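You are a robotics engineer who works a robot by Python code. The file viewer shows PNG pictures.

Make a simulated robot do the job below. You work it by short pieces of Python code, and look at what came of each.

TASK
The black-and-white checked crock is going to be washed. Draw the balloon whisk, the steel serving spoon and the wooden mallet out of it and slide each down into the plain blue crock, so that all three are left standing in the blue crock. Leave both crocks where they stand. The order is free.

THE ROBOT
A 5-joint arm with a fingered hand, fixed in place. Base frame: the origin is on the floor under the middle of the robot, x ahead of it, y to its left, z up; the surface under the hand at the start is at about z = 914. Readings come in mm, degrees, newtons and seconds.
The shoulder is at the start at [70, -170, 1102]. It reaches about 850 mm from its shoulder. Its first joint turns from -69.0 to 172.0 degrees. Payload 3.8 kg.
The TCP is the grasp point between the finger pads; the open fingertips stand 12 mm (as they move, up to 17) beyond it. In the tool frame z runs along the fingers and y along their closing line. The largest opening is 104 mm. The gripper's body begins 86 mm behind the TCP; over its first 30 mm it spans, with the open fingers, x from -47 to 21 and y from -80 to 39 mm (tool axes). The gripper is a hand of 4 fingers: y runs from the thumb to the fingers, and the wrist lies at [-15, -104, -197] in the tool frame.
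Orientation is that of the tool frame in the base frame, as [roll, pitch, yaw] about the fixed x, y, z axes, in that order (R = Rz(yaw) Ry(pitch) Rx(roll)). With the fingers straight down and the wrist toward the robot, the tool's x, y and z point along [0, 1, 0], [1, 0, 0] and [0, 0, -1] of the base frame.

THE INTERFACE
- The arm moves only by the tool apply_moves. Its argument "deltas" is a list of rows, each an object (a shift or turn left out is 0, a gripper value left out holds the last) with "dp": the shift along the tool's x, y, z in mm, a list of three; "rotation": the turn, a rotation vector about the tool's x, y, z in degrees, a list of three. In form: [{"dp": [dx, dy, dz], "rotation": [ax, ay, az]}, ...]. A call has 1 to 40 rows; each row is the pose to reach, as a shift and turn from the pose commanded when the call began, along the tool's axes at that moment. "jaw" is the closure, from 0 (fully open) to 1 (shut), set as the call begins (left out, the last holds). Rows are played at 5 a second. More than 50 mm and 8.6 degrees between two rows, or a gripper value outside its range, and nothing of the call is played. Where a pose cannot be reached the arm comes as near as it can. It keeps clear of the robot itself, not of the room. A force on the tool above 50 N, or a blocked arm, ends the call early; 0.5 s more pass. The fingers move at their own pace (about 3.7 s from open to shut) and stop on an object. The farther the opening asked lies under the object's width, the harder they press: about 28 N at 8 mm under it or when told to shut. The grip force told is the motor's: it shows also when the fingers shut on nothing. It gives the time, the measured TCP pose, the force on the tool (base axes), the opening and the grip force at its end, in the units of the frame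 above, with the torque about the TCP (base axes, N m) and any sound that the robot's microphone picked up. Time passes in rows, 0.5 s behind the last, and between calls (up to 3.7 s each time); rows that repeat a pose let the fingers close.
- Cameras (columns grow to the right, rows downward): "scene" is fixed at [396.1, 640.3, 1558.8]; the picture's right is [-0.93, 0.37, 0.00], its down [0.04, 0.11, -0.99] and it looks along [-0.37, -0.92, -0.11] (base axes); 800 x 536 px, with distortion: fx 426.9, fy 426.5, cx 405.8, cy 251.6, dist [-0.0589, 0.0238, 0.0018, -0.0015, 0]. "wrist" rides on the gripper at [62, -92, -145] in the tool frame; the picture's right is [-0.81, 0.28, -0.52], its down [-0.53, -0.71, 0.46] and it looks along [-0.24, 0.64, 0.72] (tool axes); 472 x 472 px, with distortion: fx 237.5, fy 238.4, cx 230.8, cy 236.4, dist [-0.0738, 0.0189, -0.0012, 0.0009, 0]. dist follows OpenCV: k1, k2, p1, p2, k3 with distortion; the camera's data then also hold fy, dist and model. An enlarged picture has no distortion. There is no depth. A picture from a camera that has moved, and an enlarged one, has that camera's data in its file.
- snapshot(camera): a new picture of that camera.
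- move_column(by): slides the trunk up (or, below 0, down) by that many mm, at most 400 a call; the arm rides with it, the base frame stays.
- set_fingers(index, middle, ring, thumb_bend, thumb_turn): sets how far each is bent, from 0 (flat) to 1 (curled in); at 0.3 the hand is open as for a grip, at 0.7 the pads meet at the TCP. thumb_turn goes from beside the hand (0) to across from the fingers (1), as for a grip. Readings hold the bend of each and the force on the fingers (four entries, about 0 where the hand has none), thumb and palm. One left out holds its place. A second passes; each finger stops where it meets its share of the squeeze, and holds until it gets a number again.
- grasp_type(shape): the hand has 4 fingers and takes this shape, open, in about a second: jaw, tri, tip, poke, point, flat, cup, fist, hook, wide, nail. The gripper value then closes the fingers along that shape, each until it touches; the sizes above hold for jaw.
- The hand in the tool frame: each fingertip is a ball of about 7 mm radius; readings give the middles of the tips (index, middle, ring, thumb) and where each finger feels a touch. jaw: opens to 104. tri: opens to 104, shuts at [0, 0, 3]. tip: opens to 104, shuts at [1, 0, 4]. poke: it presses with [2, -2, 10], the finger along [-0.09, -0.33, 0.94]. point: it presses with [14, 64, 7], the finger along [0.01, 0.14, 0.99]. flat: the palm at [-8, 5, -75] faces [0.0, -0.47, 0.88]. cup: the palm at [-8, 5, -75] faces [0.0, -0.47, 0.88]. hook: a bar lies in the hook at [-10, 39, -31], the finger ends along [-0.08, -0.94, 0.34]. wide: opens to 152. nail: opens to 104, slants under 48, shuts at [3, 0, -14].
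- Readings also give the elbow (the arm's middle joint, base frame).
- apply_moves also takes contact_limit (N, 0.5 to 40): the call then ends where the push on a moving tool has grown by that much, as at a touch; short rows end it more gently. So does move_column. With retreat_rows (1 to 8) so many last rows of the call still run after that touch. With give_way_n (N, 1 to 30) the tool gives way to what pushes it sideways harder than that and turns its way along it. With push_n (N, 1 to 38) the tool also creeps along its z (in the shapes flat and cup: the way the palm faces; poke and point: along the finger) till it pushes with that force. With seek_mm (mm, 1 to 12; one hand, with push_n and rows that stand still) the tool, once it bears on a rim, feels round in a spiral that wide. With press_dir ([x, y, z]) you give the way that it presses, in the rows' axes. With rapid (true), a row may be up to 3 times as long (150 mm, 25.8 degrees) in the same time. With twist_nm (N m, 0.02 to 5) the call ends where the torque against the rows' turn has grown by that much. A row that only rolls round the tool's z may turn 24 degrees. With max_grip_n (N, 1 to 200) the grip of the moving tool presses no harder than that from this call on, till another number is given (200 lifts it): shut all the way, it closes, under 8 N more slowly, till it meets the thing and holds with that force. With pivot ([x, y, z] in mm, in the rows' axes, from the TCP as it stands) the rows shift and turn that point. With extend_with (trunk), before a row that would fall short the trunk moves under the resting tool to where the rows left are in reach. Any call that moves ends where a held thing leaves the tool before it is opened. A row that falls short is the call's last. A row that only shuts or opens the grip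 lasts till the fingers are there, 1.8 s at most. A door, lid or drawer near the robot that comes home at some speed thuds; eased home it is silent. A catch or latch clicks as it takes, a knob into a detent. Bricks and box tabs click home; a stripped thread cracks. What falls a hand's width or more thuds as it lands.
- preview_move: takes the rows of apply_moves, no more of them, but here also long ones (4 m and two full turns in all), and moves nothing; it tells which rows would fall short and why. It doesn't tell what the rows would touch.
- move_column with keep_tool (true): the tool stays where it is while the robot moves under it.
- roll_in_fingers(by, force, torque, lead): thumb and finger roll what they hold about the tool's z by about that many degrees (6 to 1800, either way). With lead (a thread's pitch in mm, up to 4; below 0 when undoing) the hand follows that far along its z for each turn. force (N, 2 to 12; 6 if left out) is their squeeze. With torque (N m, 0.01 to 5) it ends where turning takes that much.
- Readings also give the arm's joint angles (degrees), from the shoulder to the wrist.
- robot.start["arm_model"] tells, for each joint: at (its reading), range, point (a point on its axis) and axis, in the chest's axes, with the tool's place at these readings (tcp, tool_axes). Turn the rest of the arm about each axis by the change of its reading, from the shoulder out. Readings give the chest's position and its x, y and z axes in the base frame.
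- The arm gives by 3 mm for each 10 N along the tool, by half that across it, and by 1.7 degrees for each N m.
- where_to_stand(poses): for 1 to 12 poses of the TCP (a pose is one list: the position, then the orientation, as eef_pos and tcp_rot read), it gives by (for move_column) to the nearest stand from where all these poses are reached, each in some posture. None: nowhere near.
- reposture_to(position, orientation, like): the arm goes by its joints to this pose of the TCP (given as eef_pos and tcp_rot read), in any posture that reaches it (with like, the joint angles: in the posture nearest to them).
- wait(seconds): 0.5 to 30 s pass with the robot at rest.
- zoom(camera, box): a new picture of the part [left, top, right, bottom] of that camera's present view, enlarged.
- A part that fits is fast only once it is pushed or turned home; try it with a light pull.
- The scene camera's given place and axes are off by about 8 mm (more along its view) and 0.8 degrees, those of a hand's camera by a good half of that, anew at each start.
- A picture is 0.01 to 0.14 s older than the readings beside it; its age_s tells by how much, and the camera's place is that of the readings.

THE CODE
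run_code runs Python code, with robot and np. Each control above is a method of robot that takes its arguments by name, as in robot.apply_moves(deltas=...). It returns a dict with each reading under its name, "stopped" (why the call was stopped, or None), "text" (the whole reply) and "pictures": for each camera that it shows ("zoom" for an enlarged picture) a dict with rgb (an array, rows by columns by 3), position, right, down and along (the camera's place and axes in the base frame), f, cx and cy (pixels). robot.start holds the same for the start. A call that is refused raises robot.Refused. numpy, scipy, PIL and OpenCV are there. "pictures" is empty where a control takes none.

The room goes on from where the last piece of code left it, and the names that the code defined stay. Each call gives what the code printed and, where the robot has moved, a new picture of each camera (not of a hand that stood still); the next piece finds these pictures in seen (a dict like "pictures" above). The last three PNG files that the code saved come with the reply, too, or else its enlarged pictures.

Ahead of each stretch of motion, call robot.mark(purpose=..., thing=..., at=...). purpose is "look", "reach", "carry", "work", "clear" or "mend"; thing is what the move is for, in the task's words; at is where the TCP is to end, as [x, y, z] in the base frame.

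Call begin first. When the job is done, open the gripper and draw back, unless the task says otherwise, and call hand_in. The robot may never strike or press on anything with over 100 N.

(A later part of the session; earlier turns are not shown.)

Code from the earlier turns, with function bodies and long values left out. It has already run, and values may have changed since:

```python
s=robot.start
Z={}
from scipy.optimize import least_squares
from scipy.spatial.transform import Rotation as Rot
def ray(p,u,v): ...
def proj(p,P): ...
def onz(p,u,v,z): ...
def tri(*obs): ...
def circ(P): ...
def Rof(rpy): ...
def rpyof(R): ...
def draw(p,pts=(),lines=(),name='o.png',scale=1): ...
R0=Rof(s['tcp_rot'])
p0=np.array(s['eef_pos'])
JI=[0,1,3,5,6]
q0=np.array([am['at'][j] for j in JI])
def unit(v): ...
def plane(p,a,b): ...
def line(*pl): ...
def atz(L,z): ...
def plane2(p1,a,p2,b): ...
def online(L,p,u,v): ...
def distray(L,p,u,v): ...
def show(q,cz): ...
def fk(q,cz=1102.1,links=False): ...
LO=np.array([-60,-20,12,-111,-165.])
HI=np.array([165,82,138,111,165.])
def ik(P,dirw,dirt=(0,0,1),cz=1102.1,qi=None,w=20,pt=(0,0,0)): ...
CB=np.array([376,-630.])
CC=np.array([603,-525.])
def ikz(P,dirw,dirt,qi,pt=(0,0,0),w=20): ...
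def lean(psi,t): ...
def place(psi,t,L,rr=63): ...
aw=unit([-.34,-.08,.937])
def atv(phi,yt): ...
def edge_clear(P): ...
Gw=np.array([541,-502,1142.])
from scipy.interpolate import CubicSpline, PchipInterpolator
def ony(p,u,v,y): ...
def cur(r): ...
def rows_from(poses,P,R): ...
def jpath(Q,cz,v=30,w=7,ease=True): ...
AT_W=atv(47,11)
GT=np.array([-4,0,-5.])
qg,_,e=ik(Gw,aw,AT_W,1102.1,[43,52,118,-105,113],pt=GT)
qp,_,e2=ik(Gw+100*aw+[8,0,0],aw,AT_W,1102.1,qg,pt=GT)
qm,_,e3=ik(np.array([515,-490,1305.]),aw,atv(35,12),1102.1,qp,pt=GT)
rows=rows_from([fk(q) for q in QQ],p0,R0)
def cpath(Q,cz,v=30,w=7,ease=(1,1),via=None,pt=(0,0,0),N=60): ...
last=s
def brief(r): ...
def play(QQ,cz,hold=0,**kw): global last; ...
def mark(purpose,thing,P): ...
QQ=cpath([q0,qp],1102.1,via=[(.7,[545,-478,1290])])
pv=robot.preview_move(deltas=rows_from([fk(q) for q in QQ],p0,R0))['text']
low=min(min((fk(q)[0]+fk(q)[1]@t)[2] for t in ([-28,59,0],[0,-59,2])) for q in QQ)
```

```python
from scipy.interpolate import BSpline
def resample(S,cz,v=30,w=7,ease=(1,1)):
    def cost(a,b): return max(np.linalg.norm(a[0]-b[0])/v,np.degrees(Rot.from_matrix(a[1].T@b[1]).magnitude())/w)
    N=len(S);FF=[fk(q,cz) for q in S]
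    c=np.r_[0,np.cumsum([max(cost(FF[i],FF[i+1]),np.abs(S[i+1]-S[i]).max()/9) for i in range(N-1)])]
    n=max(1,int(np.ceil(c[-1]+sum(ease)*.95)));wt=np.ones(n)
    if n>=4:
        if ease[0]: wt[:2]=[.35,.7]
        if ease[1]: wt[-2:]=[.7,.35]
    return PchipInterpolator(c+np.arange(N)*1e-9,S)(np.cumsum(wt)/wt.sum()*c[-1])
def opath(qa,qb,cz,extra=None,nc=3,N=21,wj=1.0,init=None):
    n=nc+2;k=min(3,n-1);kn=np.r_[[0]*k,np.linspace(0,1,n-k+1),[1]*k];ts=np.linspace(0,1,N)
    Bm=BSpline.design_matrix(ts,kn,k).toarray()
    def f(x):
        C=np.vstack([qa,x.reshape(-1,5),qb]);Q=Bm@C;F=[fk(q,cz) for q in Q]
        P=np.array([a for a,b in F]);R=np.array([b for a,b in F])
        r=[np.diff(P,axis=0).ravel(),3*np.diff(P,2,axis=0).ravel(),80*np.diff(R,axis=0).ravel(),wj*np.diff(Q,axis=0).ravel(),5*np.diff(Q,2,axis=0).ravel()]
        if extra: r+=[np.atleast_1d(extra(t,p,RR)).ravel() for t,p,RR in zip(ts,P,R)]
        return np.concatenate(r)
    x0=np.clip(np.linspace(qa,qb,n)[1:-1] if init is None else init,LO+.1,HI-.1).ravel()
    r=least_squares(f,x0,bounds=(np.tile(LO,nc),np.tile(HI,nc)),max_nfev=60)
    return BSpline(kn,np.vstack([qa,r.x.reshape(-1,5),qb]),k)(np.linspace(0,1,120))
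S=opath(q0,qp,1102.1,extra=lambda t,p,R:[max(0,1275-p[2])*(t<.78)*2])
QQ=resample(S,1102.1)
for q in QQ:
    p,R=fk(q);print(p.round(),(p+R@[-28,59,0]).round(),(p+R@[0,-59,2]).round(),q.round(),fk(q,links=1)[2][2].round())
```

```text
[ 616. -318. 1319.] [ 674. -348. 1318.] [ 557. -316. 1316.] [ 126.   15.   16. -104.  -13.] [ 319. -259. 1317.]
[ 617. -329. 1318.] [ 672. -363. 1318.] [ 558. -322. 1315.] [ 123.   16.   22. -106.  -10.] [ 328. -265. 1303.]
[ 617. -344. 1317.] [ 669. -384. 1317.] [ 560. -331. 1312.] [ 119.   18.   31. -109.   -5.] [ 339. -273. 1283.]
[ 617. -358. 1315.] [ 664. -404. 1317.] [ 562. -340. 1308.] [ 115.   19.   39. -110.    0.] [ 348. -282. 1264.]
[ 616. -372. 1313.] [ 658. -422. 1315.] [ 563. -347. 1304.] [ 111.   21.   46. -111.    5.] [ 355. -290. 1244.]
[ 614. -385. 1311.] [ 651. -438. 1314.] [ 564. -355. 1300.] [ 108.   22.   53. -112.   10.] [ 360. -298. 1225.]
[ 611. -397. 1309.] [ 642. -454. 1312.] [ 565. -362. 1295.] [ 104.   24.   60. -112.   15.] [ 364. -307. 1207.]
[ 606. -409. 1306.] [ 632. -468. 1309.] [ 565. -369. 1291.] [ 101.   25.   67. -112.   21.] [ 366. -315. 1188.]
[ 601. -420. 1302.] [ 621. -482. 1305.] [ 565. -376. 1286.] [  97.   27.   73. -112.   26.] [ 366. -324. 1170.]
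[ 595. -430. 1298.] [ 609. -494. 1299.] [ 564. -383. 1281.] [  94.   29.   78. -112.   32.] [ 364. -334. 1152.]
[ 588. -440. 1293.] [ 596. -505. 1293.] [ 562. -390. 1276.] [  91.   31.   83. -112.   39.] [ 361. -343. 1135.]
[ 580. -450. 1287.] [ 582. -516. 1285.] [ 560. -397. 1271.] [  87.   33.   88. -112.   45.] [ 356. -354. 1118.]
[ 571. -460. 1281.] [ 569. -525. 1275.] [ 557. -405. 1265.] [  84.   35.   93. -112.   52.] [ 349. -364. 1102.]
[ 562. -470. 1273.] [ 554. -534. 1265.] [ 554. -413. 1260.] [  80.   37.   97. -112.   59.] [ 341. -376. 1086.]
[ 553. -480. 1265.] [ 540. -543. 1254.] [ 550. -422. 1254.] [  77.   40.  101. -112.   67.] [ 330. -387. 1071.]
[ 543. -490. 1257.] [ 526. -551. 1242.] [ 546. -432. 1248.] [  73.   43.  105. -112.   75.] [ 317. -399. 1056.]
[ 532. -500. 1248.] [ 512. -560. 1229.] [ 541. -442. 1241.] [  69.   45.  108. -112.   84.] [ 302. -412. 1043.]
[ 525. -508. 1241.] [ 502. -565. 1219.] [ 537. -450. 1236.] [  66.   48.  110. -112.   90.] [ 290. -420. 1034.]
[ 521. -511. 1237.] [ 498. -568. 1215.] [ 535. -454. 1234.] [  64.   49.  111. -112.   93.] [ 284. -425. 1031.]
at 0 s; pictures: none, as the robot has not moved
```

```python
mark('reach','balloon whisk',fk(qg)[0])
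play(QQ,1102.1,jaw=0.12)
Z['w2']=robot.zoom(camera='wrist',box=[150,230,390,470])['pictures']['zoom']
draw(Z['w2'],[[521,-508,1196],[614,-466,1145],[613,-600,1166]],name='a.png',scale=2)
```

```text
{'time': 4.3, 'stopped': None, 'eef_pos': [520.1, -511.0, 1237.5], 'tcp_rot': [173.9, -65.6, -6.0], 'wrist_force': [0.8, -0.2, -0.3], 'ft_torque': [0.04, 0.02, 0.01], 'opening': 92.3, 'grip_force': 0.0, 'bend': [0.34, 0.34, 0.35, 0.35, 0.98], 'finger forces': [0.1, 0.0, 0.0, 0.0, 0.0, 0.0], 'fingertips': [[6.4, 53.1, 4.1], [-11.8, 53.3, 4.0], [-26.8, 54.3, 0.5], [0.1, -55.1, 2.6]], 'joint angles': [64.1, 48.6, 0.0, 111.5, 0.0, -112.1, 92.8], 'chest position': [-0.0, -0.2, 1102.1]}
  > joints allow a turn about the tool's z of: [0.0, 0.0]
err [-1.   0.2  0.2] [ 0.2 -0.1  0.1] model [-0.1 -1.6 -0.4] [ 0.1 -0.1  0.2]
at 4 s; pictures: scene, wrist, a.png
```

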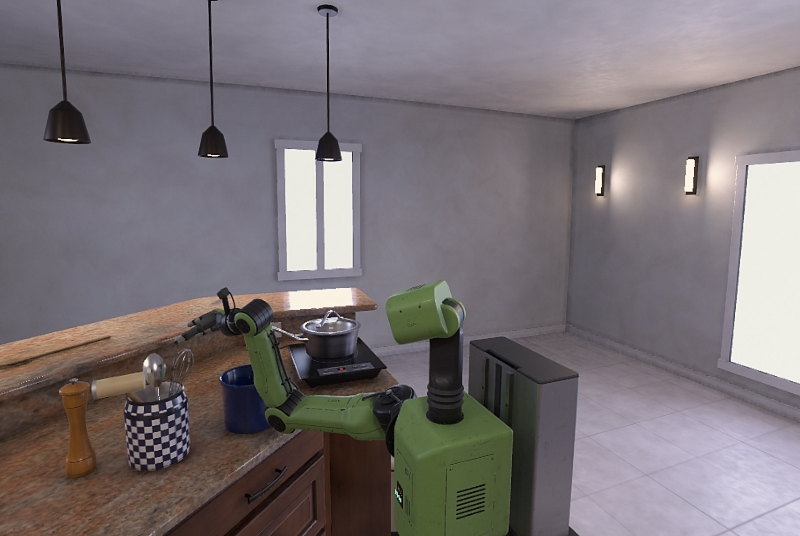

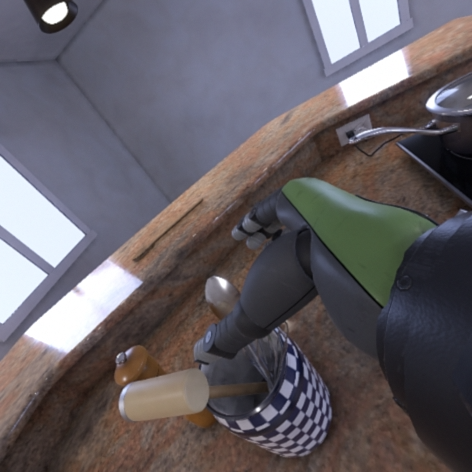

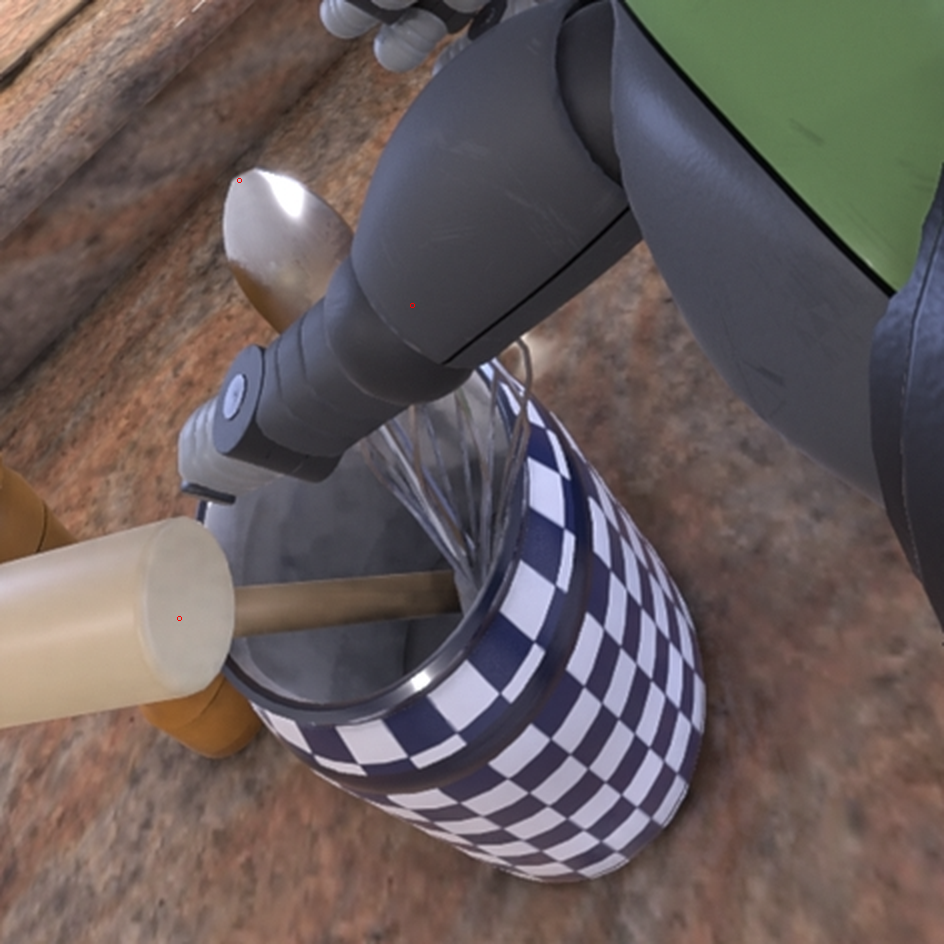

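```python
W2=seen['wrist']
Z['w2m']=robot.zoom(camera='wrist',box=[100,320,240,460])['pictures']['zoom']
Lw=line(plane(Z['s_wh'],(547,60),(422,425)),plane(Z['w2'],(224,215),(237,288)))
print('whisk',Lw[1],[atz(Lw,z) for z in (922,1000,1082,1142,1196)])
print('handle top',tri((Z['w1'],109,324),(Z['w2'],237,290)))
Lm=line(plane(Z['s_ma'],(552,305),(630,380)),plane(Z['w2'],(118,306),(228,296)))
print('mallet handle',Lm[1],[atz(Lm,z) for z in (922,1000,1082,1130)])
print('mallet end',tri((Z['s_ut'],380,270),(Z['w0'],226,183),(Z['w2'],94,303)))
print('spoon top',tri((Z['s_ut'],437,112),(Z['w0'],422,270),(Z['w2'],123,86)))
def ring(c,r,z): 
    t=np.linspace(0,2*np.pi,49);return np.c_[c[0]+r*np.cos(t),c[1]+r*np.sin(t),np.full(49,z)]
def ringax(c,a,r):
    u=unit(np.cross(a,[0,1,.1]));v=np.cross(a,u);t=np.linspace(0,2*np.pi,33);return c+r*(np.outer(np.cos(t),u)+np.outer(np.sin(t),v))
T=np.array([521,-508,1196.])
draw(Z['w2'],[Gw],[ring(CC,64.5,1082),ring(CC,69,914),[T,T-290*aw],ringax(T-35*aw,aw,25),ringax(T-82*aw,aw,15.6)],name='a.png',scale=2)
draw(Z['w2m'],[[714.7,-461.5,1139.1],[613.7,-465.8,1145.]],name='b.png',scale=2)
Z['s2']=robot.zoom(camera='scene',box=[130,280,400,460])['pictures']['zoom']
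draw(Z['s2'],[],[[[559,-257,914],[389,-421,914],[111,-695,914]]],name='c.png')
```

```text
whisk [-0.341 -0.078  0.937] [array([ 620.8, -503. ,  922. ]), array([ 592.5, -509.5, 1000. ]), array([ 562.7, -516.3, 1082. ]), array([ 540.9, -521.4, 1142. ]), array([ 521.3, -525.9, 1196. ])]
handle top (array([ 571.4, -504.2, 1051.5]), [1.3, 1.3])
mallet handle [0.415 0.328 0.849] [array([ 554.2, -551.3,  922. ]), array([ 592.4, -521.2, 1000. ]), array([ 632.5, -489.5, 1082. ]), array([ 655.9, -471. , 1130. ])]
mallet end (array([ 614.3, -468.8, 1142.9]), [1.7, 1.4, 1.0])
spoon top (array([ 614.1, -605.5, 1163.4]), [1.9, 1.3, 1.1])
at 4 s; pictures: a.png, b.png, c.png
```

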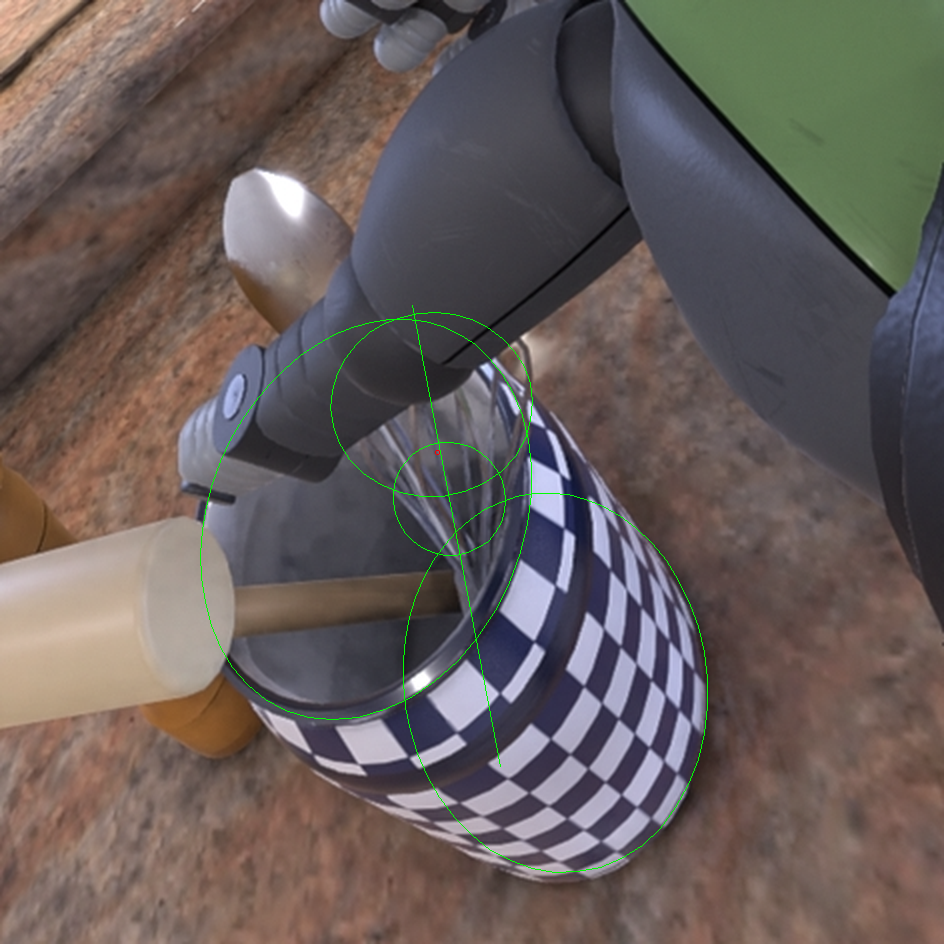

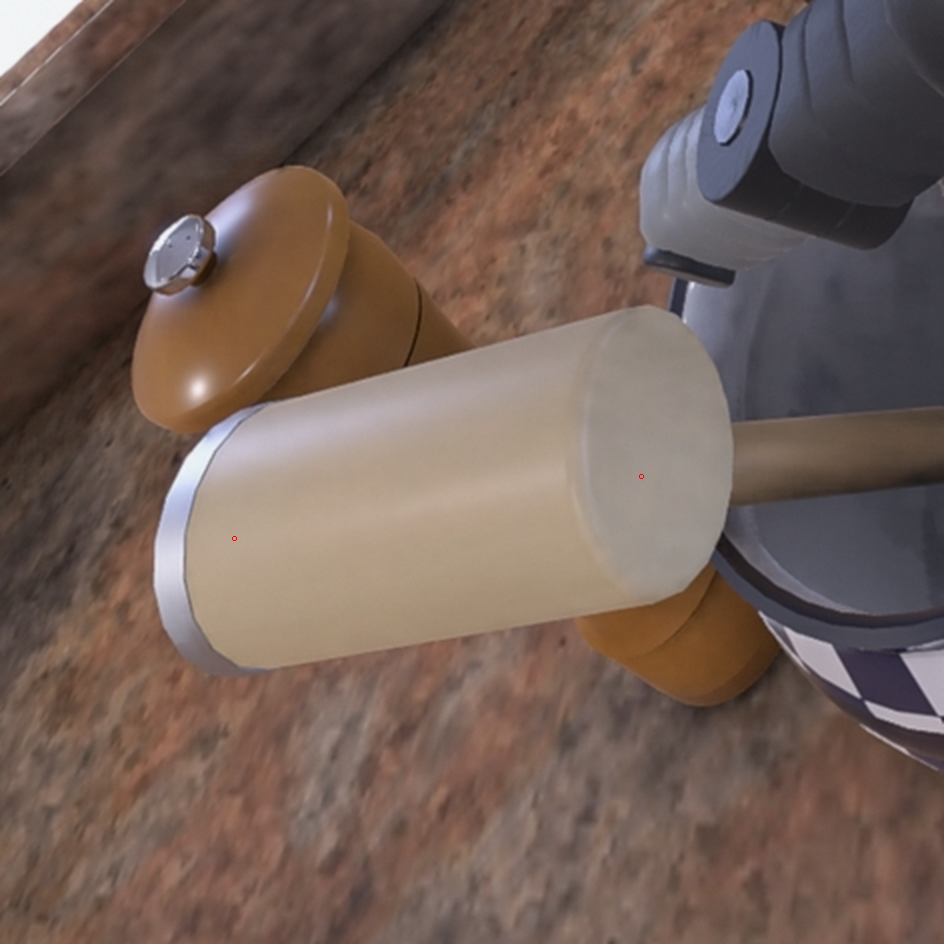

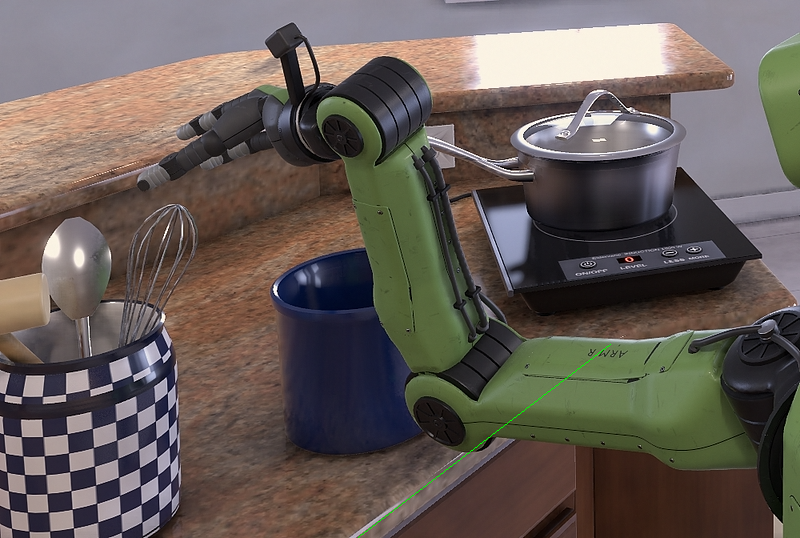

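```python
Gw=np.array([540,-505,1143.])
P,R,q,cz=cur(last)
qg,_,e=ik(Gw,aw,AT_W,cz,[43,52,118,-105,113],pt=GT)
S=opath(q,qg,cz,nc=2,wj=.3);QQ=resample(S,cz,v=18)
print(qg,len(QQ))
play(QQ,cz,jaw=0.25)
if last['stopped'] is None and max(last['finger forces'])<1:
    play([qg],cz,hold=2,jaw=0.8,max_grip_n=14)
Z['a']=robot.zoom(camera='scene',box=[125,325,245,410])['pictures']['zoom']
Z['b']=robot.zoom(camera='wrist',box=[140,180,340,380])['pictures']['zoom']
```

```text
[  45.822   50.844  115.173 -105.056  107.565] 8
{'time': 6.3, 'stopped': None, 'eef_pos': [546.7, -507.2, 1144.8], 'tcp_rot': [174.2, -65.8, -7.9], 'wrist_force': [0.6, -0.1, -0.5], 'ft_torque': [0.0, -0.03, 0.02], 'opening': 77.4, 'grip_force': 0.1, 'bend': [0.4, 0.4, 0.4, 0.41, 0.99], 'finger forces': [0.0, 0.1, 0.1, 0.0, 0.0, 0.1], 'fingertips': [[6.2, 45.9, 4.1], [-10.8, 45.6, 4.1], [-27.3, 46.6, -0.4], [-0.1, -47.1, 2.9]], 'joint angles': [45.6, 51.0, 0.0, 115.2, 0.0, -104.7, 107.8], 'chest position': [-0.0, -0.2, 1102.1]}
  > joints allow a turn about the tool's z of: [0.0, 0.0]
err [ 0.6 -0.8  0.2] [-0.1  0.3 -0.2] model [ 0.4 -0.4  0.1] [-0.1  0.1 -0. ]
{'time': 8.1, 'stopped': None, 'eef_pos': [546.9, -504.5, 1144.4], 'tcp_rot': [175.0, -65.1, -8.4], 'wrist_force': [0.7, -0.5, 0.6], 'ft_torque': [0.0, -0.04, 0.02], 'opening': 25.7, 'grip_force': 13.8, 'bend': [0.65, 0.61, 0.63, 0.58, 1.0], 'finger forces': [5.6, 4.1, 2.9, 0.0, 11.6, 0.1], 'fingertips': [[6.1, 14.9, 2.6], [-11.0, 17.9, 3.5], [-27.8, 16.3, 0.0], [0.9, -20.6, 2.4]], 'joint angles': [46.1, 50.6, 0.0, 115.3, 0.0, -105.4, 107.1], 'chest position': [0.2, -0.3, 1102.1]}
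  > mean force: [0.5, -0.12, -0.01]
  > touch: [[8.2, 21.7, -20.2], [-11.3, 13.2, 2.0], [-25.2, 13.0, 0.6], [-1.1, -17.3, -2.1]]
  > joints allow a turn about the tool's z of: [0.0, 0.0]
err [ 0.8  1.9 -0.2] [ 0.2 -0.4 -0. ] model [ 0.9  0.1 -0.6] [ 0.1 -0.2  0.1]
at 8 s; pictures: scene, wrist, 025_zoom.png, 026_zoom.png
```

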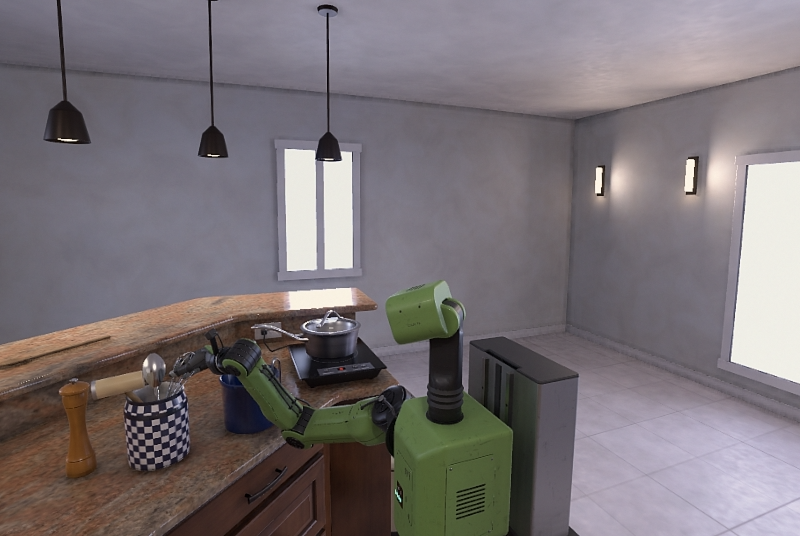

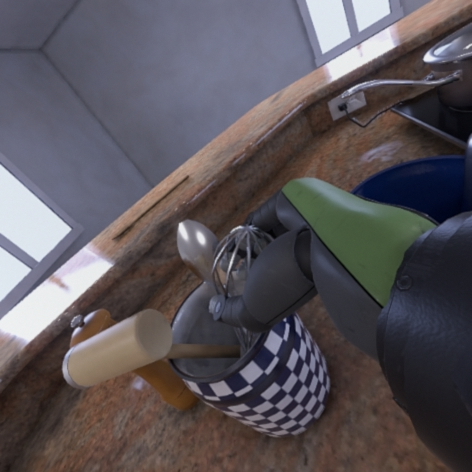

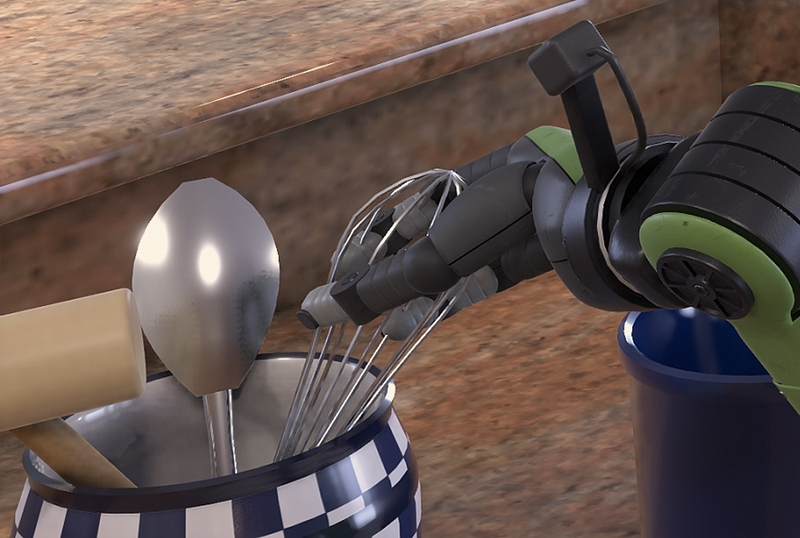

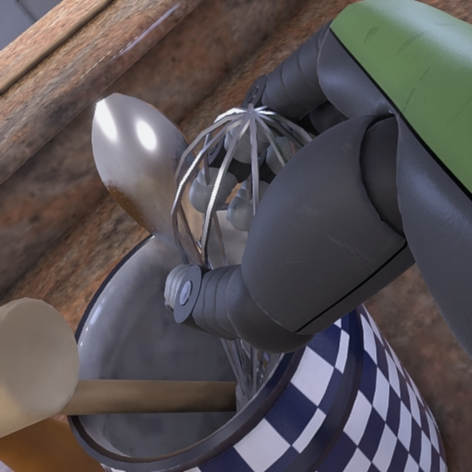

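```python
P,R,q,cz=cur(last)
Tt,res=tri((Z['a'],452,174),(Z['b'],250,110));print(Tt,res,(R.T@(Tt-P)).round(1))
Lw=line(plane(Z['a'],(452,174),(302,448)),plane(Z['b'],(250,110),(247,395)));print(Lw[1],[atz(Lw,z) for z in (922,1055,1142,1196)],R.T@Lw[1])
Z['bl']=robot.zoom(camera='wrist',box=[340,130,472,262])['pictures']['zoom']
draw(Z['bl'],[],[ring(CB,83,1060),ring(CB,74,1060)],name='a.png',scale=1.5)
```

```text
[ 510.5 -502.2 1188. ] [0.6, 0.6] [ 24.2   7.5 -50.9]
[-0.485  0.07   0.872] [array([ 658.4, -513.4,  922. ]), array([ 584.5, -502.7, 1055. ]), array([ 536.2, -495.6, 1142. ]), array([ 506.2, -491.3, 1196. ])] [ 0.585  0.072 -0.808]
at 8 s; pictures: a.png
```

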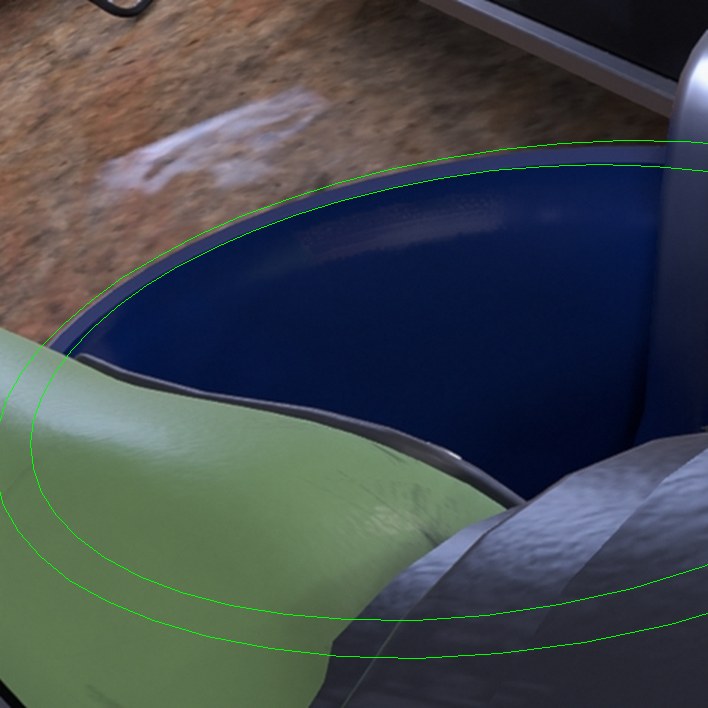

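```python
aw2=unit([-.475,-.01,.88]);at=R.T@aw2;TT=R.T@(Tt-P);BT=TT-292*at;B0=P+R@BT
print(at,BT,B0)
LO[3]=-114
def segd(a,b,c,d):
    t=np.linspace(0,1,40)[:,None];X=a+(b-a)*t;u=d-c;s=np.clip((X-c)@u/(u@u),0,1);return np.linalg.norm(X-c-s[:,None]*u,axis=1).min()
MH=(np.array([554,-556,922.]),np.array([661,-470,1142.]))
for c2 in (1102.1,1050,1180):
  qq=q
  for d in (0,30,60,90,120,150,180,210):
    B=B0+d*unit([-.42,0,.907])
    qq,e1,e=ik(B,aw2,at,c2,qq,pt=BT);p,RR=fk(qq,c2);a=RR@at
    X=B+a*(1082-B[2])/a[2]
    print(c2,d,B.round(),round(e,1),a.round(2),qq.round(),p.round(),'rim r',round(np.linalg.norm(X[:2]-CC)),'mallet',round(segd(B,B+150*a,*MH)))
for psi in (-130,-120,-110,-100):
    G,a,B=place(psi,14,238)
    for c2 in (970,940,915):
        qq,e1,e=ik(B,a,at,c2,[130,55,50,-100,40],pt=BT)
        print('  ',psi,c2,round(e+e1),show(qq,c2),round(edge_clear(fk(qq,c2,1)[2][2])))
```

```text
[ 0.601  0.148 -0.785] [-151.227  -35.799  178.48 ] [ 649.191 -499.28   931.056]
1102.1 0 [ 649. -499.  931.] 0.0 [-0.47 -0.01  0.88] [  46.   50.  115. -105.  107.] [ 547. -504. 1144.] rim r 43 mallet 16
1102.1 30 [ 637. -499.  958.] 0.0 [-0.47 -0.01  0.88] [  51.   50.  115. -109.  103.] [ 534. -505. 1172.] rim r 41 mallet 16
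1102.1 60 [ 624. -499.  986.] 0.0 [-0.47 -0.01  0.88] [  57.   50.  115. -113.   99.] [ 522. -505. 1199.] rim r 40 mallet 15
1102.1 90 [ 611. -499. 1013.] 1.7 [-0.46  0.01  0.89] [  62.   49.  115. -114.   92.] [ 513. -499. 1228.] rim r 38 mallet 15
1102.1 120 [ 599. -499. 1040.] 5.2 [-0.42  0.06  0.9 ] [  67.   47.  115. -114.   82.] [ 509. -486. 1258.] rim r 37 mallet 16
1102.1 150 [ 586. -499. 1067.] 9.5 [-0.38  0.12  0.92] [  74.   44.  113. -114.   70.] [ 508. -471. 1288.] rim r 36 mallet 35
1102.1 180 [ 574. -499. 1094.] 15.4 [-0.44  0.26  0.86] [  72.   45.  124. -114.   66.] [ 481. -438. 1303.] rim r 32 mallet 58
1102.1 210 [ 561. -499. 1122.] 21.2 [-0.52  0.34  0.78] [  69.   47.  134. -114.   68.] [ 449. -417. 1312.] rim r 18 mallet 81
1050 0 [ 649. -499.  931.] 0.0 [-0.47 -0.01  0.88] [  56.   48.  112. -107.   97.] [ 547. -504. 1144.] rim r 43 mallet 16
1050 30 [ 637. -499.  958.] 0.0 [-0.47 -0.01  0.88] [  62.   48.  111. -110.   93.] [ 534. -504. 1172.] rim r 41 mallet 16
1050 60 [ 624. -499.  986.] 0.0 [-0.47 -0.01  0.88] [  67.   47.  111. -112.   89.] [ 522. -504. 1199.] rim r 40 mallet 15
1050 90 [ 611. -499. 1013.] 0.0 [-0.47 -0.01  0.88] [  72.   47.  110. -114.   85.] [ 509. -503. 1226.] rim r 38 mallet 15
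1050 120 [ 599. -499. 1040.] 2.5 [-0.44  0.02  0.9 ] [  79.   45.  107. -114.   75.] [ 505. -496. 1257.] rim r 36 mallet 16
1050 150 [ 586. -499. 1067.] 5.2 [-0.4   0.02  0.92] [  87.   42.  101. -114.   65.] [ 503. -495. 1289.] rim r 35 mallet 35
1050 180 [ 574. -499. 1094.] 6.9 [-0.37 -0.01  0.93] [  95.   40.   93. -114.   59.] [ 498. -502. 1319.] rim r 36 mallet 58
1050 210 [ 561. -499. 1122.] 7.4 [-0.36 -0.04  0.93] [ 102.   39.   87. -114.   54.] [ 487. -507. 1346.] rim r 38 mallet 81
1180 0 [ 649. -499.  931.] 0.0 [-0.47 -0.01  0.88] [ 30.  54. 118. -99. 120.] [ 547. -505. 1144.] rim r 43 mallet 16
1180 30 [ 637. -499.  958.] 0.0 [-0.47 -0.01  0.88] [  36.   53.  119. -106.  117.] [ 534. -505. 1172.] rim r 41 mallet 16
1180 60 [ 624. -499.  986.] 0.0 [-0.47 -0.01  0.88] [  41.   53.  119. -111.  114.] [ 521. -506. 1199.] rim r 40 mallet 15
1180 90 [ 611. -499. 1013.] 1.2 [-0.47  0.01  0.88] [  46.   53.  121. -114.  109.] [ 511. -501. 1227.] rim r 39 mallet 15
1180 120 [ 599. -499. 1040.] 4.9 [-0.44  0.07  0.89] [  50.   53.  123. -114.  100.] [ 505. -486. 1257.] rim r 38 mallet 16
1180 150 [ 586. -499. 1067.] 9.1 [-0.43  0.14  0.89] [  53.   52.  126. -114.   91.] [ 496. -467. 1284.] rim r 37 mallet 35
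1180 180 [ 574. -499. 1094.] 13.8 [-0.44  0.23  0.87] [  55.   52.  131. -114.   85.] [ 481. -446. 1305.] rim r 32 mallet 58
1180 210 [ 561. -499. 1122.] 18.8 [-0.48  0.31  0.82] [  55.   53.  138. -114.   83.] [ 459. -425. 1321.] rim r 22 mallet 81
   -130 970 3 q [ 105.   64.   67. -114.   45.] yaz -97 y [-0.11 -0.99 -0.09] z [ 0.69 -0.01 -0.73] elbow [ 208. -473. 1037.] wrist [ 205. -598. 1294.] 152
   -130 940 0 q [ 112.   62.   65. -114.   38.] yaz -90 y [-0.   -1.   -0.04] z [ 0.72  0.03 -0.69] elbow [ 208. -468. 1029.] wrist [ 179. -597. 1282.] 148
   -130 915 0 q [ 142.   58.   33. -106.   11.] yaz -61 y [ 0.49 -0.87  0.07] z [ 0.69  0.34 -0.63] elbow [ 156. -458. 1075.] wrist [ 135. -673. 1260.] 211
   -120 970 0 q [ 105.   63.   67. -113.   44.] yaz -96 y [-0.11 -0.99 -0.07] z [ 0.68 -0.02 -0.73] elbow [ 211. -472. 1037.] wrist [ 210. -597. 1294.] 151
   -120 940 0 q [ 121.   60.   53. -110.   29.] yaz -81 y [ 0.16 -0.99 -0.04] z [ 0.71  0.14 -0.69] elbow [ 201. -463. 1052.] wrist [ 178. -630. 1282.] 172
   -120 915 2 q [ 135.   58.   41. -107.   18.] yaz -68 y [ 0.38 -0.92  0.04] z [ 0.71  0.27 -0.65] elbow [ 177. -457. 1063.] wrist [ 149. -655. 1267.] 193
   -110 970 0 q [ 111.   61.   58. -110.   37.] yaz -89 y [ 0.03 -1.   -0.08] z [ 0.67  0.08 -0.73] elbow [ 212. -467. 1055.] wrist [ 211. -621. 1295.] 168
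   -110 940 1 q [ 131.   59.   40. -106.   19.] yaz -69 y [ 0.35 -0.94 -0.01] z [ 0.68  0.27 -0.68] elbow [ 184. -460. 1078.] wrist [ 173. -662. 1278.] 200
   -110 915 5 q [ 134.   58.   41. -107.   17.] yaz -67 y [ 0.38 -0.92  0.05] z [ 0.71  0.26 -0.66] elbow [ 180. -456. 1064.] wrist [ 155. -653. 1268.] 193
   -100 970 0 q [ 121.   60.   44. -105.   26.] yaz -76 y [ 0.23 -0.97 -0.07] z [ 0.65  0.21 -0.73] elbow [ 202. -462. 1084.] wrist [ 209. -655. 1294.] 198
   -100 940 4 q [ 130.   58.   40. -105.   19.] yaz -69 y [ 0.36 -0.93 -0.  ] z [ 0.67  0.26 -0.69] elbow [ 188. -458. 1078.] wrist [ 182. -659. 1280.] 200
   -100 915 7 q [ 134.   57.   41. -106.   17.] yaz -67 y [ 0.39 -0.92  0.06] z [ 0.7   0.26 -0.67] elbow [ 184. -454. 1065.] wrist [ 164. -650. 1270.] 193
at 8 s; pictures: none, as the robot has not moved
```

```python
def polyd(X,W):
    best=None
    for a,b in zip(W[:-1],W[1:]):
        u=b-a;s_=np.clip((X-a)@u/(u@u),0,1);d=X-a-s_*u
        if best is None or d@d<best@best: best=d
    return best
Wb=np.array([B0,[625,-496,986],[597,-495,1043],[578,-508,1080],[566,-532,1112]])
LO[3]=-113.5
qe,e1,e=ik(Wb[-1],lean(185,22),at,cz,[80,45,100,-113,70],pt=BT);print(qe,e1,e)
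S=opath(q,qe,cz,extra=lambda t,p,RR:6*polyd(p+RR@BT,Wb),nc=4,wj=.5)
QQ=resample(S,cz,v=18,w=4)
for qq in QQ:
    p,RR=fk(qq,cz);a=RR@at;B=p+RR@BT;X=B+a*(1082-B[2])/a[2]
    print(B.round(),a.round(2),qq.round(),p.round(),'rim r',round(np.linalg.norm(X[:2]-CC)),'mallet',round(segd(B,B+150*a,*MH)))
print(robot.preview_move(deltas=rows_from([fk(x,cz) for x in QQ],P,R))['text'])
```

```text
[  89.249   45.56    93.807 -113.5     65.719] 0.030259983122696527 0.5504328686083012
[ 647. -499.  937.] [-0.47 -0.01  0.88] [  48.   50.  114. -106.  105.] [ 546. -505. 1151.] rim r 41 mallet 15
[ 642. -498.  947.] [-0.45 -0.02  0.89] [  52.   49.  113. -108.  101.] [ 546. -507. 1163.] rim r 37 mallet 14
[ 636. -497.  962.] [-0.42 -0.04  0.91] [  57.   48.  110. -109.   96.] [ 546. -509. 1181.] rim r 32 mallet 13
[ 629. -497.  977.] [-0.39 -0.05  0.92] [  62.   47.  107. -111.   91.] [ 546. -512. 1198.] rim r 29 mallet 13
[ 622. -496.  993.] [-0.37 -0.07  0.93] [  66.   45.  104. -112.   87.] [ 546. -515. 1216.] rim r 28 mallet 13
[ 614. -495. 1008.] [-0.34 -0.09  0.94] [  71.   44.  100. -112.   82.] [ 546. -519. 1233.] rim r 27 mallet 14
[ 607. -495. 1024.] [-0.31 -0.11  0.95] [  76.   43.   96. -113.   77.] [ 545. -522. 1251.] rim r 28 mallet 16
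[ 598. -496. 1040.] [-0.28 -0.12  0.95] [  81.   43.   93. -113.   72.] [ 542. -524. 1268.] rim r 30 mallet 19
[ 590. -499. 1056.] [-0.27 -0.11  0.96] [  84.   43.   90. -113.   69.] [ 537. -527. 1285.] rim r 30 mallet 27
[ 583. -505. 1071.] [-0.28 -0.1   0.96] [  87.   43.   90. -113.   66.] [ 529. -530. 1300.] rim r 30 mallet 39
[ 576. -513. 1085.] [-0.29 -0.09  0.95] [  88.   43.   90. -113.   65.] [ 518. -533. 1314.] rim r 29 mallet 52
[ 571. -522. 1099.] [-0.32 -0.06  0.94] [  89.   44.   91. -113.   65.] [ 506. -537. 1326.] rim r 27 mallet 66
[ 568. -529. 1108.] [-0.35 -0.04  0.94] [  89.   45.   93. -113.   65.] [ 496. -539. 1333.] rim r 26 mallet 76
[ 566. -532. 1112.] [-0.36 -0.03  0.93] [  89.   46.   94. -113.   66.] [ 491. -541. 1336.] rim r 26 mallet 81
every row is in reach
fingertips at the last pose, as now bent (base frame): [[494.0, -556.0, 1341.0], [486.0, -560.0, 1327.0], [474.0, -560.0, 1314.0], [493.0, -520.0, 1334.0]]
at 8 s; pictures: scene, wrist
```

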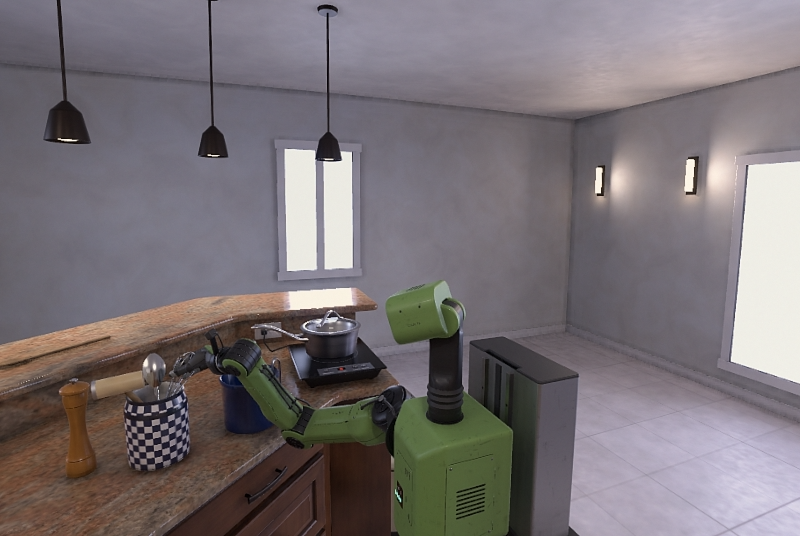

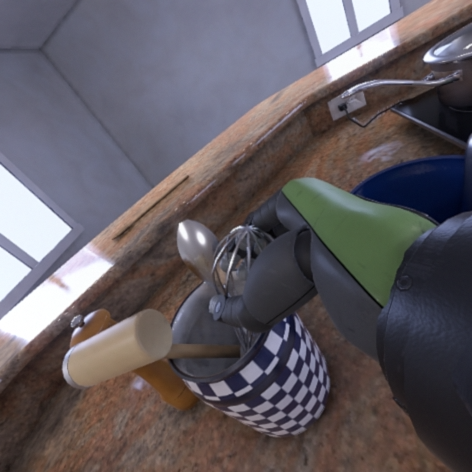

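```python
def ex(t,p,RR):
    B=p+RR@BT;a=RR@at
    return np.r_[6*polyd(B,Wb),10*max(0,min(16+12*t,20)-segd(B,B+150*a,*MH)),60*(a-lean(183,25))]
S=opath(q,qe,cz,extra=ex,nc=4,wj=.5)
QQ=resample(S,cz,v=17,w=4);dm=[]
for qq in QQ:
    p,RR=fk(qq,cz);a=RR@at;B=p+RR@BT;X=B+a*(1082-B[2])/a[2];dm.append((segd(B,B+150*a,*MH),np.linalg.norm(X[:2]-CC)))
    print(B.round(),a.round(2),qq.round(),p.round(),np.round(dm[-1]))
dm=np.array(dm)
if dm[:,0].min()>15 and dm[:,1].max()<44:
    mark('carry','balloon whisk',place(-122,14,238)[0])
    play(QQ,cz)
    Z['a']=robot.zoom(camera='scene',box=[90,275,290,410])['pictures']['zoom']
    Z['b']=robot.zoom(camera='wrist',box=[150,210,390,450])['pictures']['zoom']
```

```text
[ 647. -497.  933.] [-0.46 -0.01  0.89] [  47.   50.  115. -106.  105.] [ 548. -502. 1147.] [18. 43.]
[ 645. -493.  934.] [-0.44 -0.01  0.9 ] [  49.   49.  114. -106.  101.] [ 552. -497. 1152.] [21. 42.]
[ 644. -492.  936.] [-0.38 -0.02  0.92] [  53.   46.  110. -106.   95.] [ 564. -499. 1158.] [18. 35.]
[ 646. -496.  935.] [-0.34 -0.05  0.94] [  57.   45.  104. -105.   91.] [ 576. -510. 1161.] [ 9. 24.]
[ 648. -499.  933.] [-0.31 -0.09  0.95] [  60.   44.   98. -105.   88.] [ 586. -523. 1160.] [ 1. 12.]
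[ 651. -502.  931.] [-0.28 -0.14  0.95] [  64.   43.   92. -104.   87.] [ 595. -536. 1158.] [10.  3.]
[ 652. -504.  930.] [-0.25 -0.19  0.95] [  67.   42.   85. -103.   85.] [ 603. -551. 1157.] [19. 12.]
[ 651. -504.  932.] [-0.23 -0.24  0.94] [  72.   42.   78. -103.   84.] [ 608. -564. 1157.] [25. 21.]
[ 645. -500.  944.] [-0.19 -0.3   0.93] [  77.   41.   71. -103.   81.] [ 610. -573. 1167.] [24. 23.]
[ 637. -497.  961.] [-0.17 -0.32  0.93] [  82.   41.   67. -103.   77.] [ 608. -575. 1183.] [18. 18.]
[ 630. -494.  978.] [-0.16 -0.33  0.93] [  85.   41.   65. -104.   74.] [ 604. -575. 1199.] [10. 11.]
[ 622. -493.  993.] [-0.15 -0.33  0.93] [  88.   41.   64. -104.   72.] [ 598. -573. 1214.] [3. 5.]
[ 615. -493. 1007.] [-0.14 -0.33  0.93] [  90.   41.   63. -105.   69.] [ 593. -572. 1229.] [5. 6.]
[ 607. -493. 1021.] [-0.14 -0.32  0.94] [  92.   41.   63. -106.   67.] [ 586. -570. 1244.] [12. 12.]
[ 600. -495. 1035.] [-0.14 -0.31  0.94] [  94.   41.   63. -106.   65.] [ 579. -568. 1259.] [18. 18.]
[ 593. -497. 1047.] [-0.14 -0.29  0.95] [  96.   41.   64. -107.   63.] [ 571. -566. 1273.] [23. 23.]
[ 586. -500. 1060.] [-0.15 -0.27  0.95] [  97.   41.   65. -108.   61.] [ 563. -564. 1287.] [32. 27.]
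[ 580. -504. 1072.] [-0.16 -0.24  0.96] [  98.   41.   67. -109.   59.] [ 553. -562. 1300.] [43. 31.]
[ 574. -509. 1084.] [-0.18 -0.21  0.96] [  99.   41.   69. -109.   58.] [ 543. -560. 1313.] [53. 33.]
[ 569. -516. 1094.] [-0.2  -0.17  0.96] [  98.   42.   73. -110.   57.] [ 532. -557. 1325.] [64. 33.]
[ 567. -524. 1103.] [-0.24 -0.12  0.96] [  97.   43.   78. -111.   58.] [ 520. -553. 1334.] [73. 31.]
[ 567. -530. 1109.] [-0.29 -0.07  0.96] [  94.   43.   84. -111.   59.] [ 511. -547. 1338.] [77. 28.]
[ 569. -533. 1112.] [-0.33 -0.03  0.94] [  91.   44.   90. -112.   62.] [ 502. -541. 1338.] [79. 25.]
[ 568. -533. 1112.] [-0.36 -0.02  0.93] [  89.   45.   94. -113.   65.] [ 494. -538. 1337.] [79. 24.]
[ 566. -532. 1112.] [-0.36 -0.03  0.93] [  89.   46.   94. -113.   66.] [ 491. -541. 1336.] [81. 26.]
at 8 s; pictures: none, as the robot has not moved
```

```python
def upath(keys,at,pt,cz,q,N=50):
    K=np.array([k[0] for k in keys],float);A=np.array([unit(k[1]) for k in keys])
    t=np.r_[0,np.cumsum(np.linalg.norm(np.diff(K,axis=0),axis=1)+100*np.linalg.norm(np.diff(A,axis=0),axis=1))]
    S=[]
    for x in np.linspace(0,t[-1],N):
        q,_,_=ik(PchipInterpolator(t,K)(x),PchipInterpolator(t,A)(x),at,cz,q,pt=pt);S.append(q)
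    return np.array(S)
S=upath([(B0,aw2),([625,-496,986],[-.45,0,.89]),([599,-495,1043],[-.37,0,.93]),([580,-508,1082],[-.34,-.02,.94]),([566,-532,1112],[-.34,-.04,.94])],at,BT,cz,q)
QQ=resample(S,cz,v=17,w=4);dm=[]
for qq in QQ:
    p,RR=fk(qq,cz);a=RR@at;B=p+RR@BT;X=B+a*(1082-B[2])/a[2];dm.append((segd(B,B+150*a,*MH),np.linalg.norm(X[:2]-CC)))
    print(B.round(),a.round(2),qq.round(),p.round(),np.round(dm[-1]))
```

```text
[ 647. -499.  936.] [-0.47 -0.01  0.88] [  47.   50.  115. -106.  106.] [ 545. -504. 1150.] [16. 43.]
[ 643. -498.  946.] [-0.47 -0.01  0.88] [  49.   50.  115. -107.  104.] [ 541. -502. 1160.] [17. 42.]
[ 636. -497.  961.] [-0.47 -0.    0.88] [  52.   50.  115. -109.  101.] [ 536. -500. 1175.] [17. 41.]
[ 630. -496.  975.] [-0.46 -0.    0.89] [  55.   49.  115. -111.   98.] [ 532. -499. 1191.] [18. 40.]
[ 623. -496.  990.] [-0.45 -0.    0.89] [  59.   49.  114. -112.   94.] [ 528. -498. 1206.] [18. 39.]
[ 617. -496. 1004.] [-0.43  0.    0.9 ] [  62.   48.  113. -113.   90.] [ 526. -498. 1222.] [17. 38.]
[ 611. -495. 1018.] [-0.41 -0.    0.91] [  66.   46.  111. -113.   85.] [ 525. -497. 1238.] [17. 36.]
[ 605. -495. 1031.] [-0.38  0.01  0.93] [  70.   45.  109. -113.   79.] [ 526. -495. 1254.] [18. 36.]
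[ 599. -495. 1043.] [-0.35  0.02  0.94] [  74.   44.  106. -113.   73.] [ 528. -491. 1269.] [20. 36.]
[ 592. -497. 1057.] [-0.31  0.02  0.95] [  78.   42.  103. -113.   68.] [ 529. -493. 1285.] [26. 34.]
[ 586. -502. 1069.] [-0.3   0.    0.95] [  82.   42.   99. -113.   65.] [ 527. -502. 1298.] [35. 31.]
[ 581. -508. 1081.] [-0.3  -0.01  0.96] [  85.   42.   96. -113.   64.] [ 522. -511. 1310.] [46. 29.]
[ 575. -514. 1092.] [-0.31 -0.03  0.95] [  87.   43.   94. -113.   63.] [ 514. -520. 1321.] [57. 27.]
[ 571. -522. 1102.] [-0.33 -0.03  0.94] [  89.   44.   93. -113.   64.] [ 504. -530. 1329.] [68. 26.]
[ 568. -528. 1109.] [-0.34 -0.04  0.94] [  90.   45.   92. -113.   64.] [ 498. -538. 1335.] [76. 26.]
[ 566. -532. 1112.] [-0.34 -0.04  0.94] [  91.   45.   91. -113.   63.] [ 497. -542. 1338.] [81. 27.]
at 8 s; pictures: none, as the robot has not moved
```

```python
mark('carry','balloon whisk',place(-122,14,238)[0])
play(QQ,cz)
Z['a']=robot.zoom(camera='scene',box=[90,275,290,410])['pictures']['zoom']
Z['b']=robot.zoom(camera='wrist',box=[150,210,390,450])['pictures']['zoom']
```

```text
{'time': 11.8, 'stopped': None, 'eef_pos': [495.2, -542.4, 1338.6], 'tcp_rot': [167.9, -57.1, 9.3], 'wrist_force': [0.8, -1.1, -0.6], 'ft_torque': [0.01, 0.0, 0.01], 'opening': 26.1, 'grip_force': 13.7, 'bend': [0.65, 0.62, 0.63, 0.58, 1.0], 'finger forces': [3.9, 4.4, 4.7, 0.0, 12.5, 0.0], 'fingertips': [[5.9, 13.5, 2.7], [-11.0, 17.9, 3.5], [-27.8, 16.3, 0.0], [0.2, -21.7, 1.7]], 'joint angles': [90.5, 44.9, 0.0, 91.6, 0.0, -112.8, 63.5], 'chest position': [0.1, -0.2, 1102.0]}
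  > touch: [[6.1, 21.4, -19.6], [-12.0, 13.1, 1.9], [-25.7, 13.0, 1.7], [-2.0, -15.9, -1.2]]
  > joints allow a turn about the tool's z of: [0.0, 0.0]
err [-1.4 -0.5  0.6] [-0.2  0.2 -0.1] model [-0.6 -0.8  0.7] [0.1 0.1 0. ]
at 12 s; pictures: scene, wrist, 032_zoom.png, 033_zoom.png
```

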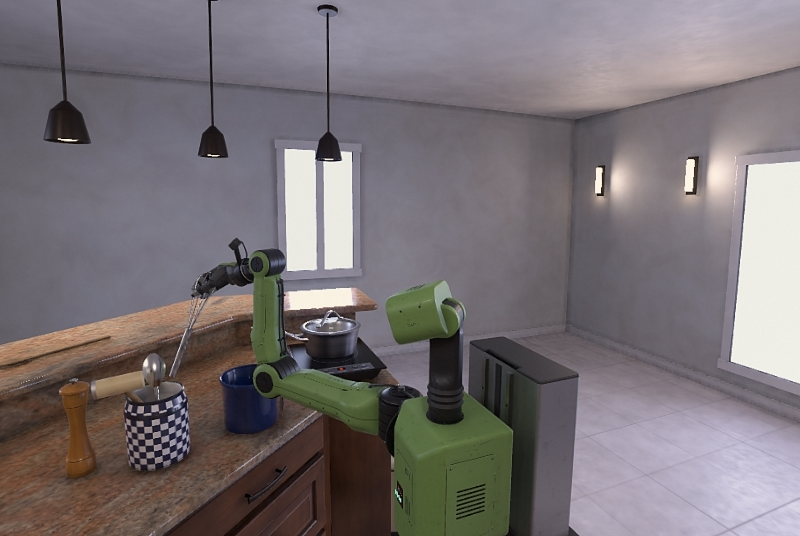

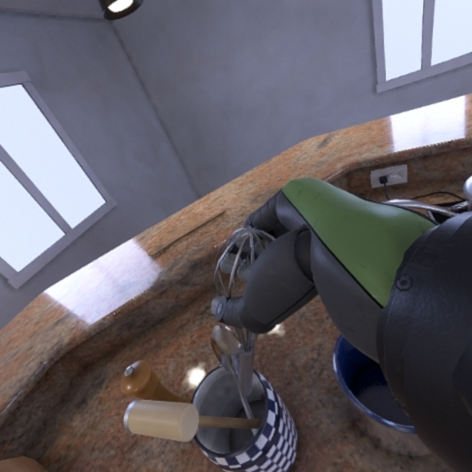

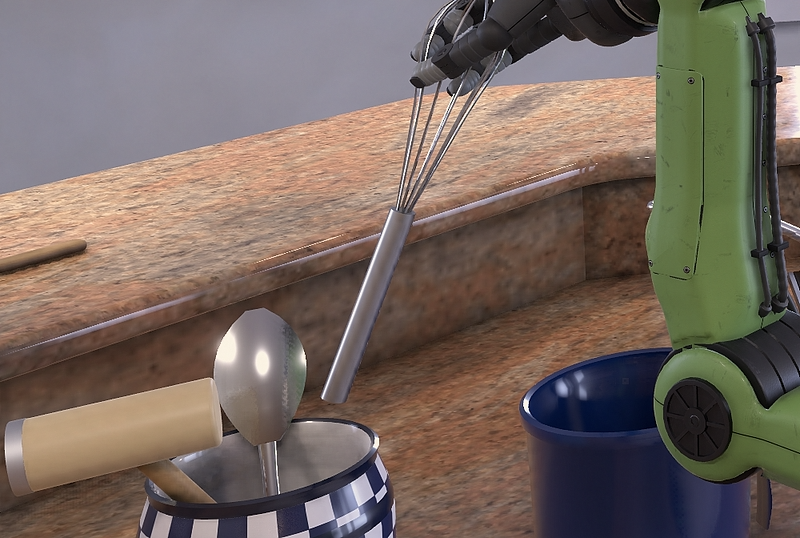

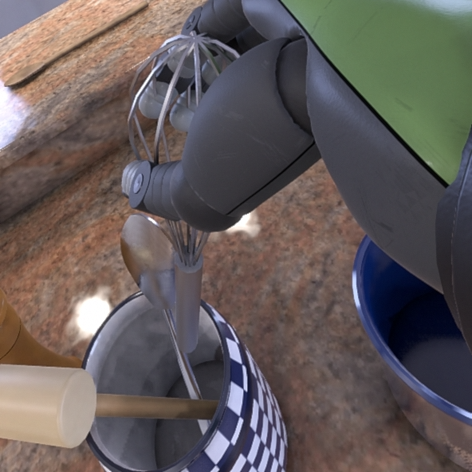

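```python
P,R,q,cz=cur(last);Z['w3']=Z['b'];Z['s3']=Z['a']
Bm,res=tri((Z['a'],333,399),(Z['b'],187,345));Hm,res2=tri((Z['a'],402,212),(Z['b'],188,262))
print(Bm,res,Hm,res2,P+R@BT,unit(Hm-Bm),R@at,np.linalg.norm(Hm-Bm))
Z['w3s']=robot.zoom(camera='wrist',box=[180,315,300,435])['pictures']['zoom']
Z['w3b']=robot.zoom(camera='wrist',box=[320,320,460,460])['pictures']['zoom']
draw(Z['w3s'],[[614,-604,1164],[606,-562,1087]],[ring(CC,64.5,1082),ring(CC,58,1082),ring(CC,62,922)],name='a.png',scale=2)
draw(Z['w3b'],[],[ring(CB,83,1060),ring(CB,74,1060),ring(CB,70,922)],name='b.png',scale=1.5)
print('tongs',[onz(Z['s_blue'],492,160,z).round() for z in (1060,)],tri((Z['s_blue'],492,70),(Z['bl'],480,20)))
```

```text
[ 564.1 -534.6 1120.8] [0.0, 0.0] [ 518.7 -538.  1240.2] [0.8, 0.8] [ 565.344 -533.355 1112.759] [-0.355 -0.027  0.934] [-0.343 -0.036  0.939] 127.7852886681406
tongs [array([ 303., -612., 1060.])] (array([ 298.3, -671.2, 1086. ]), [2.3, 2.3])
at 12 s; pictures: a.png, b.png
```

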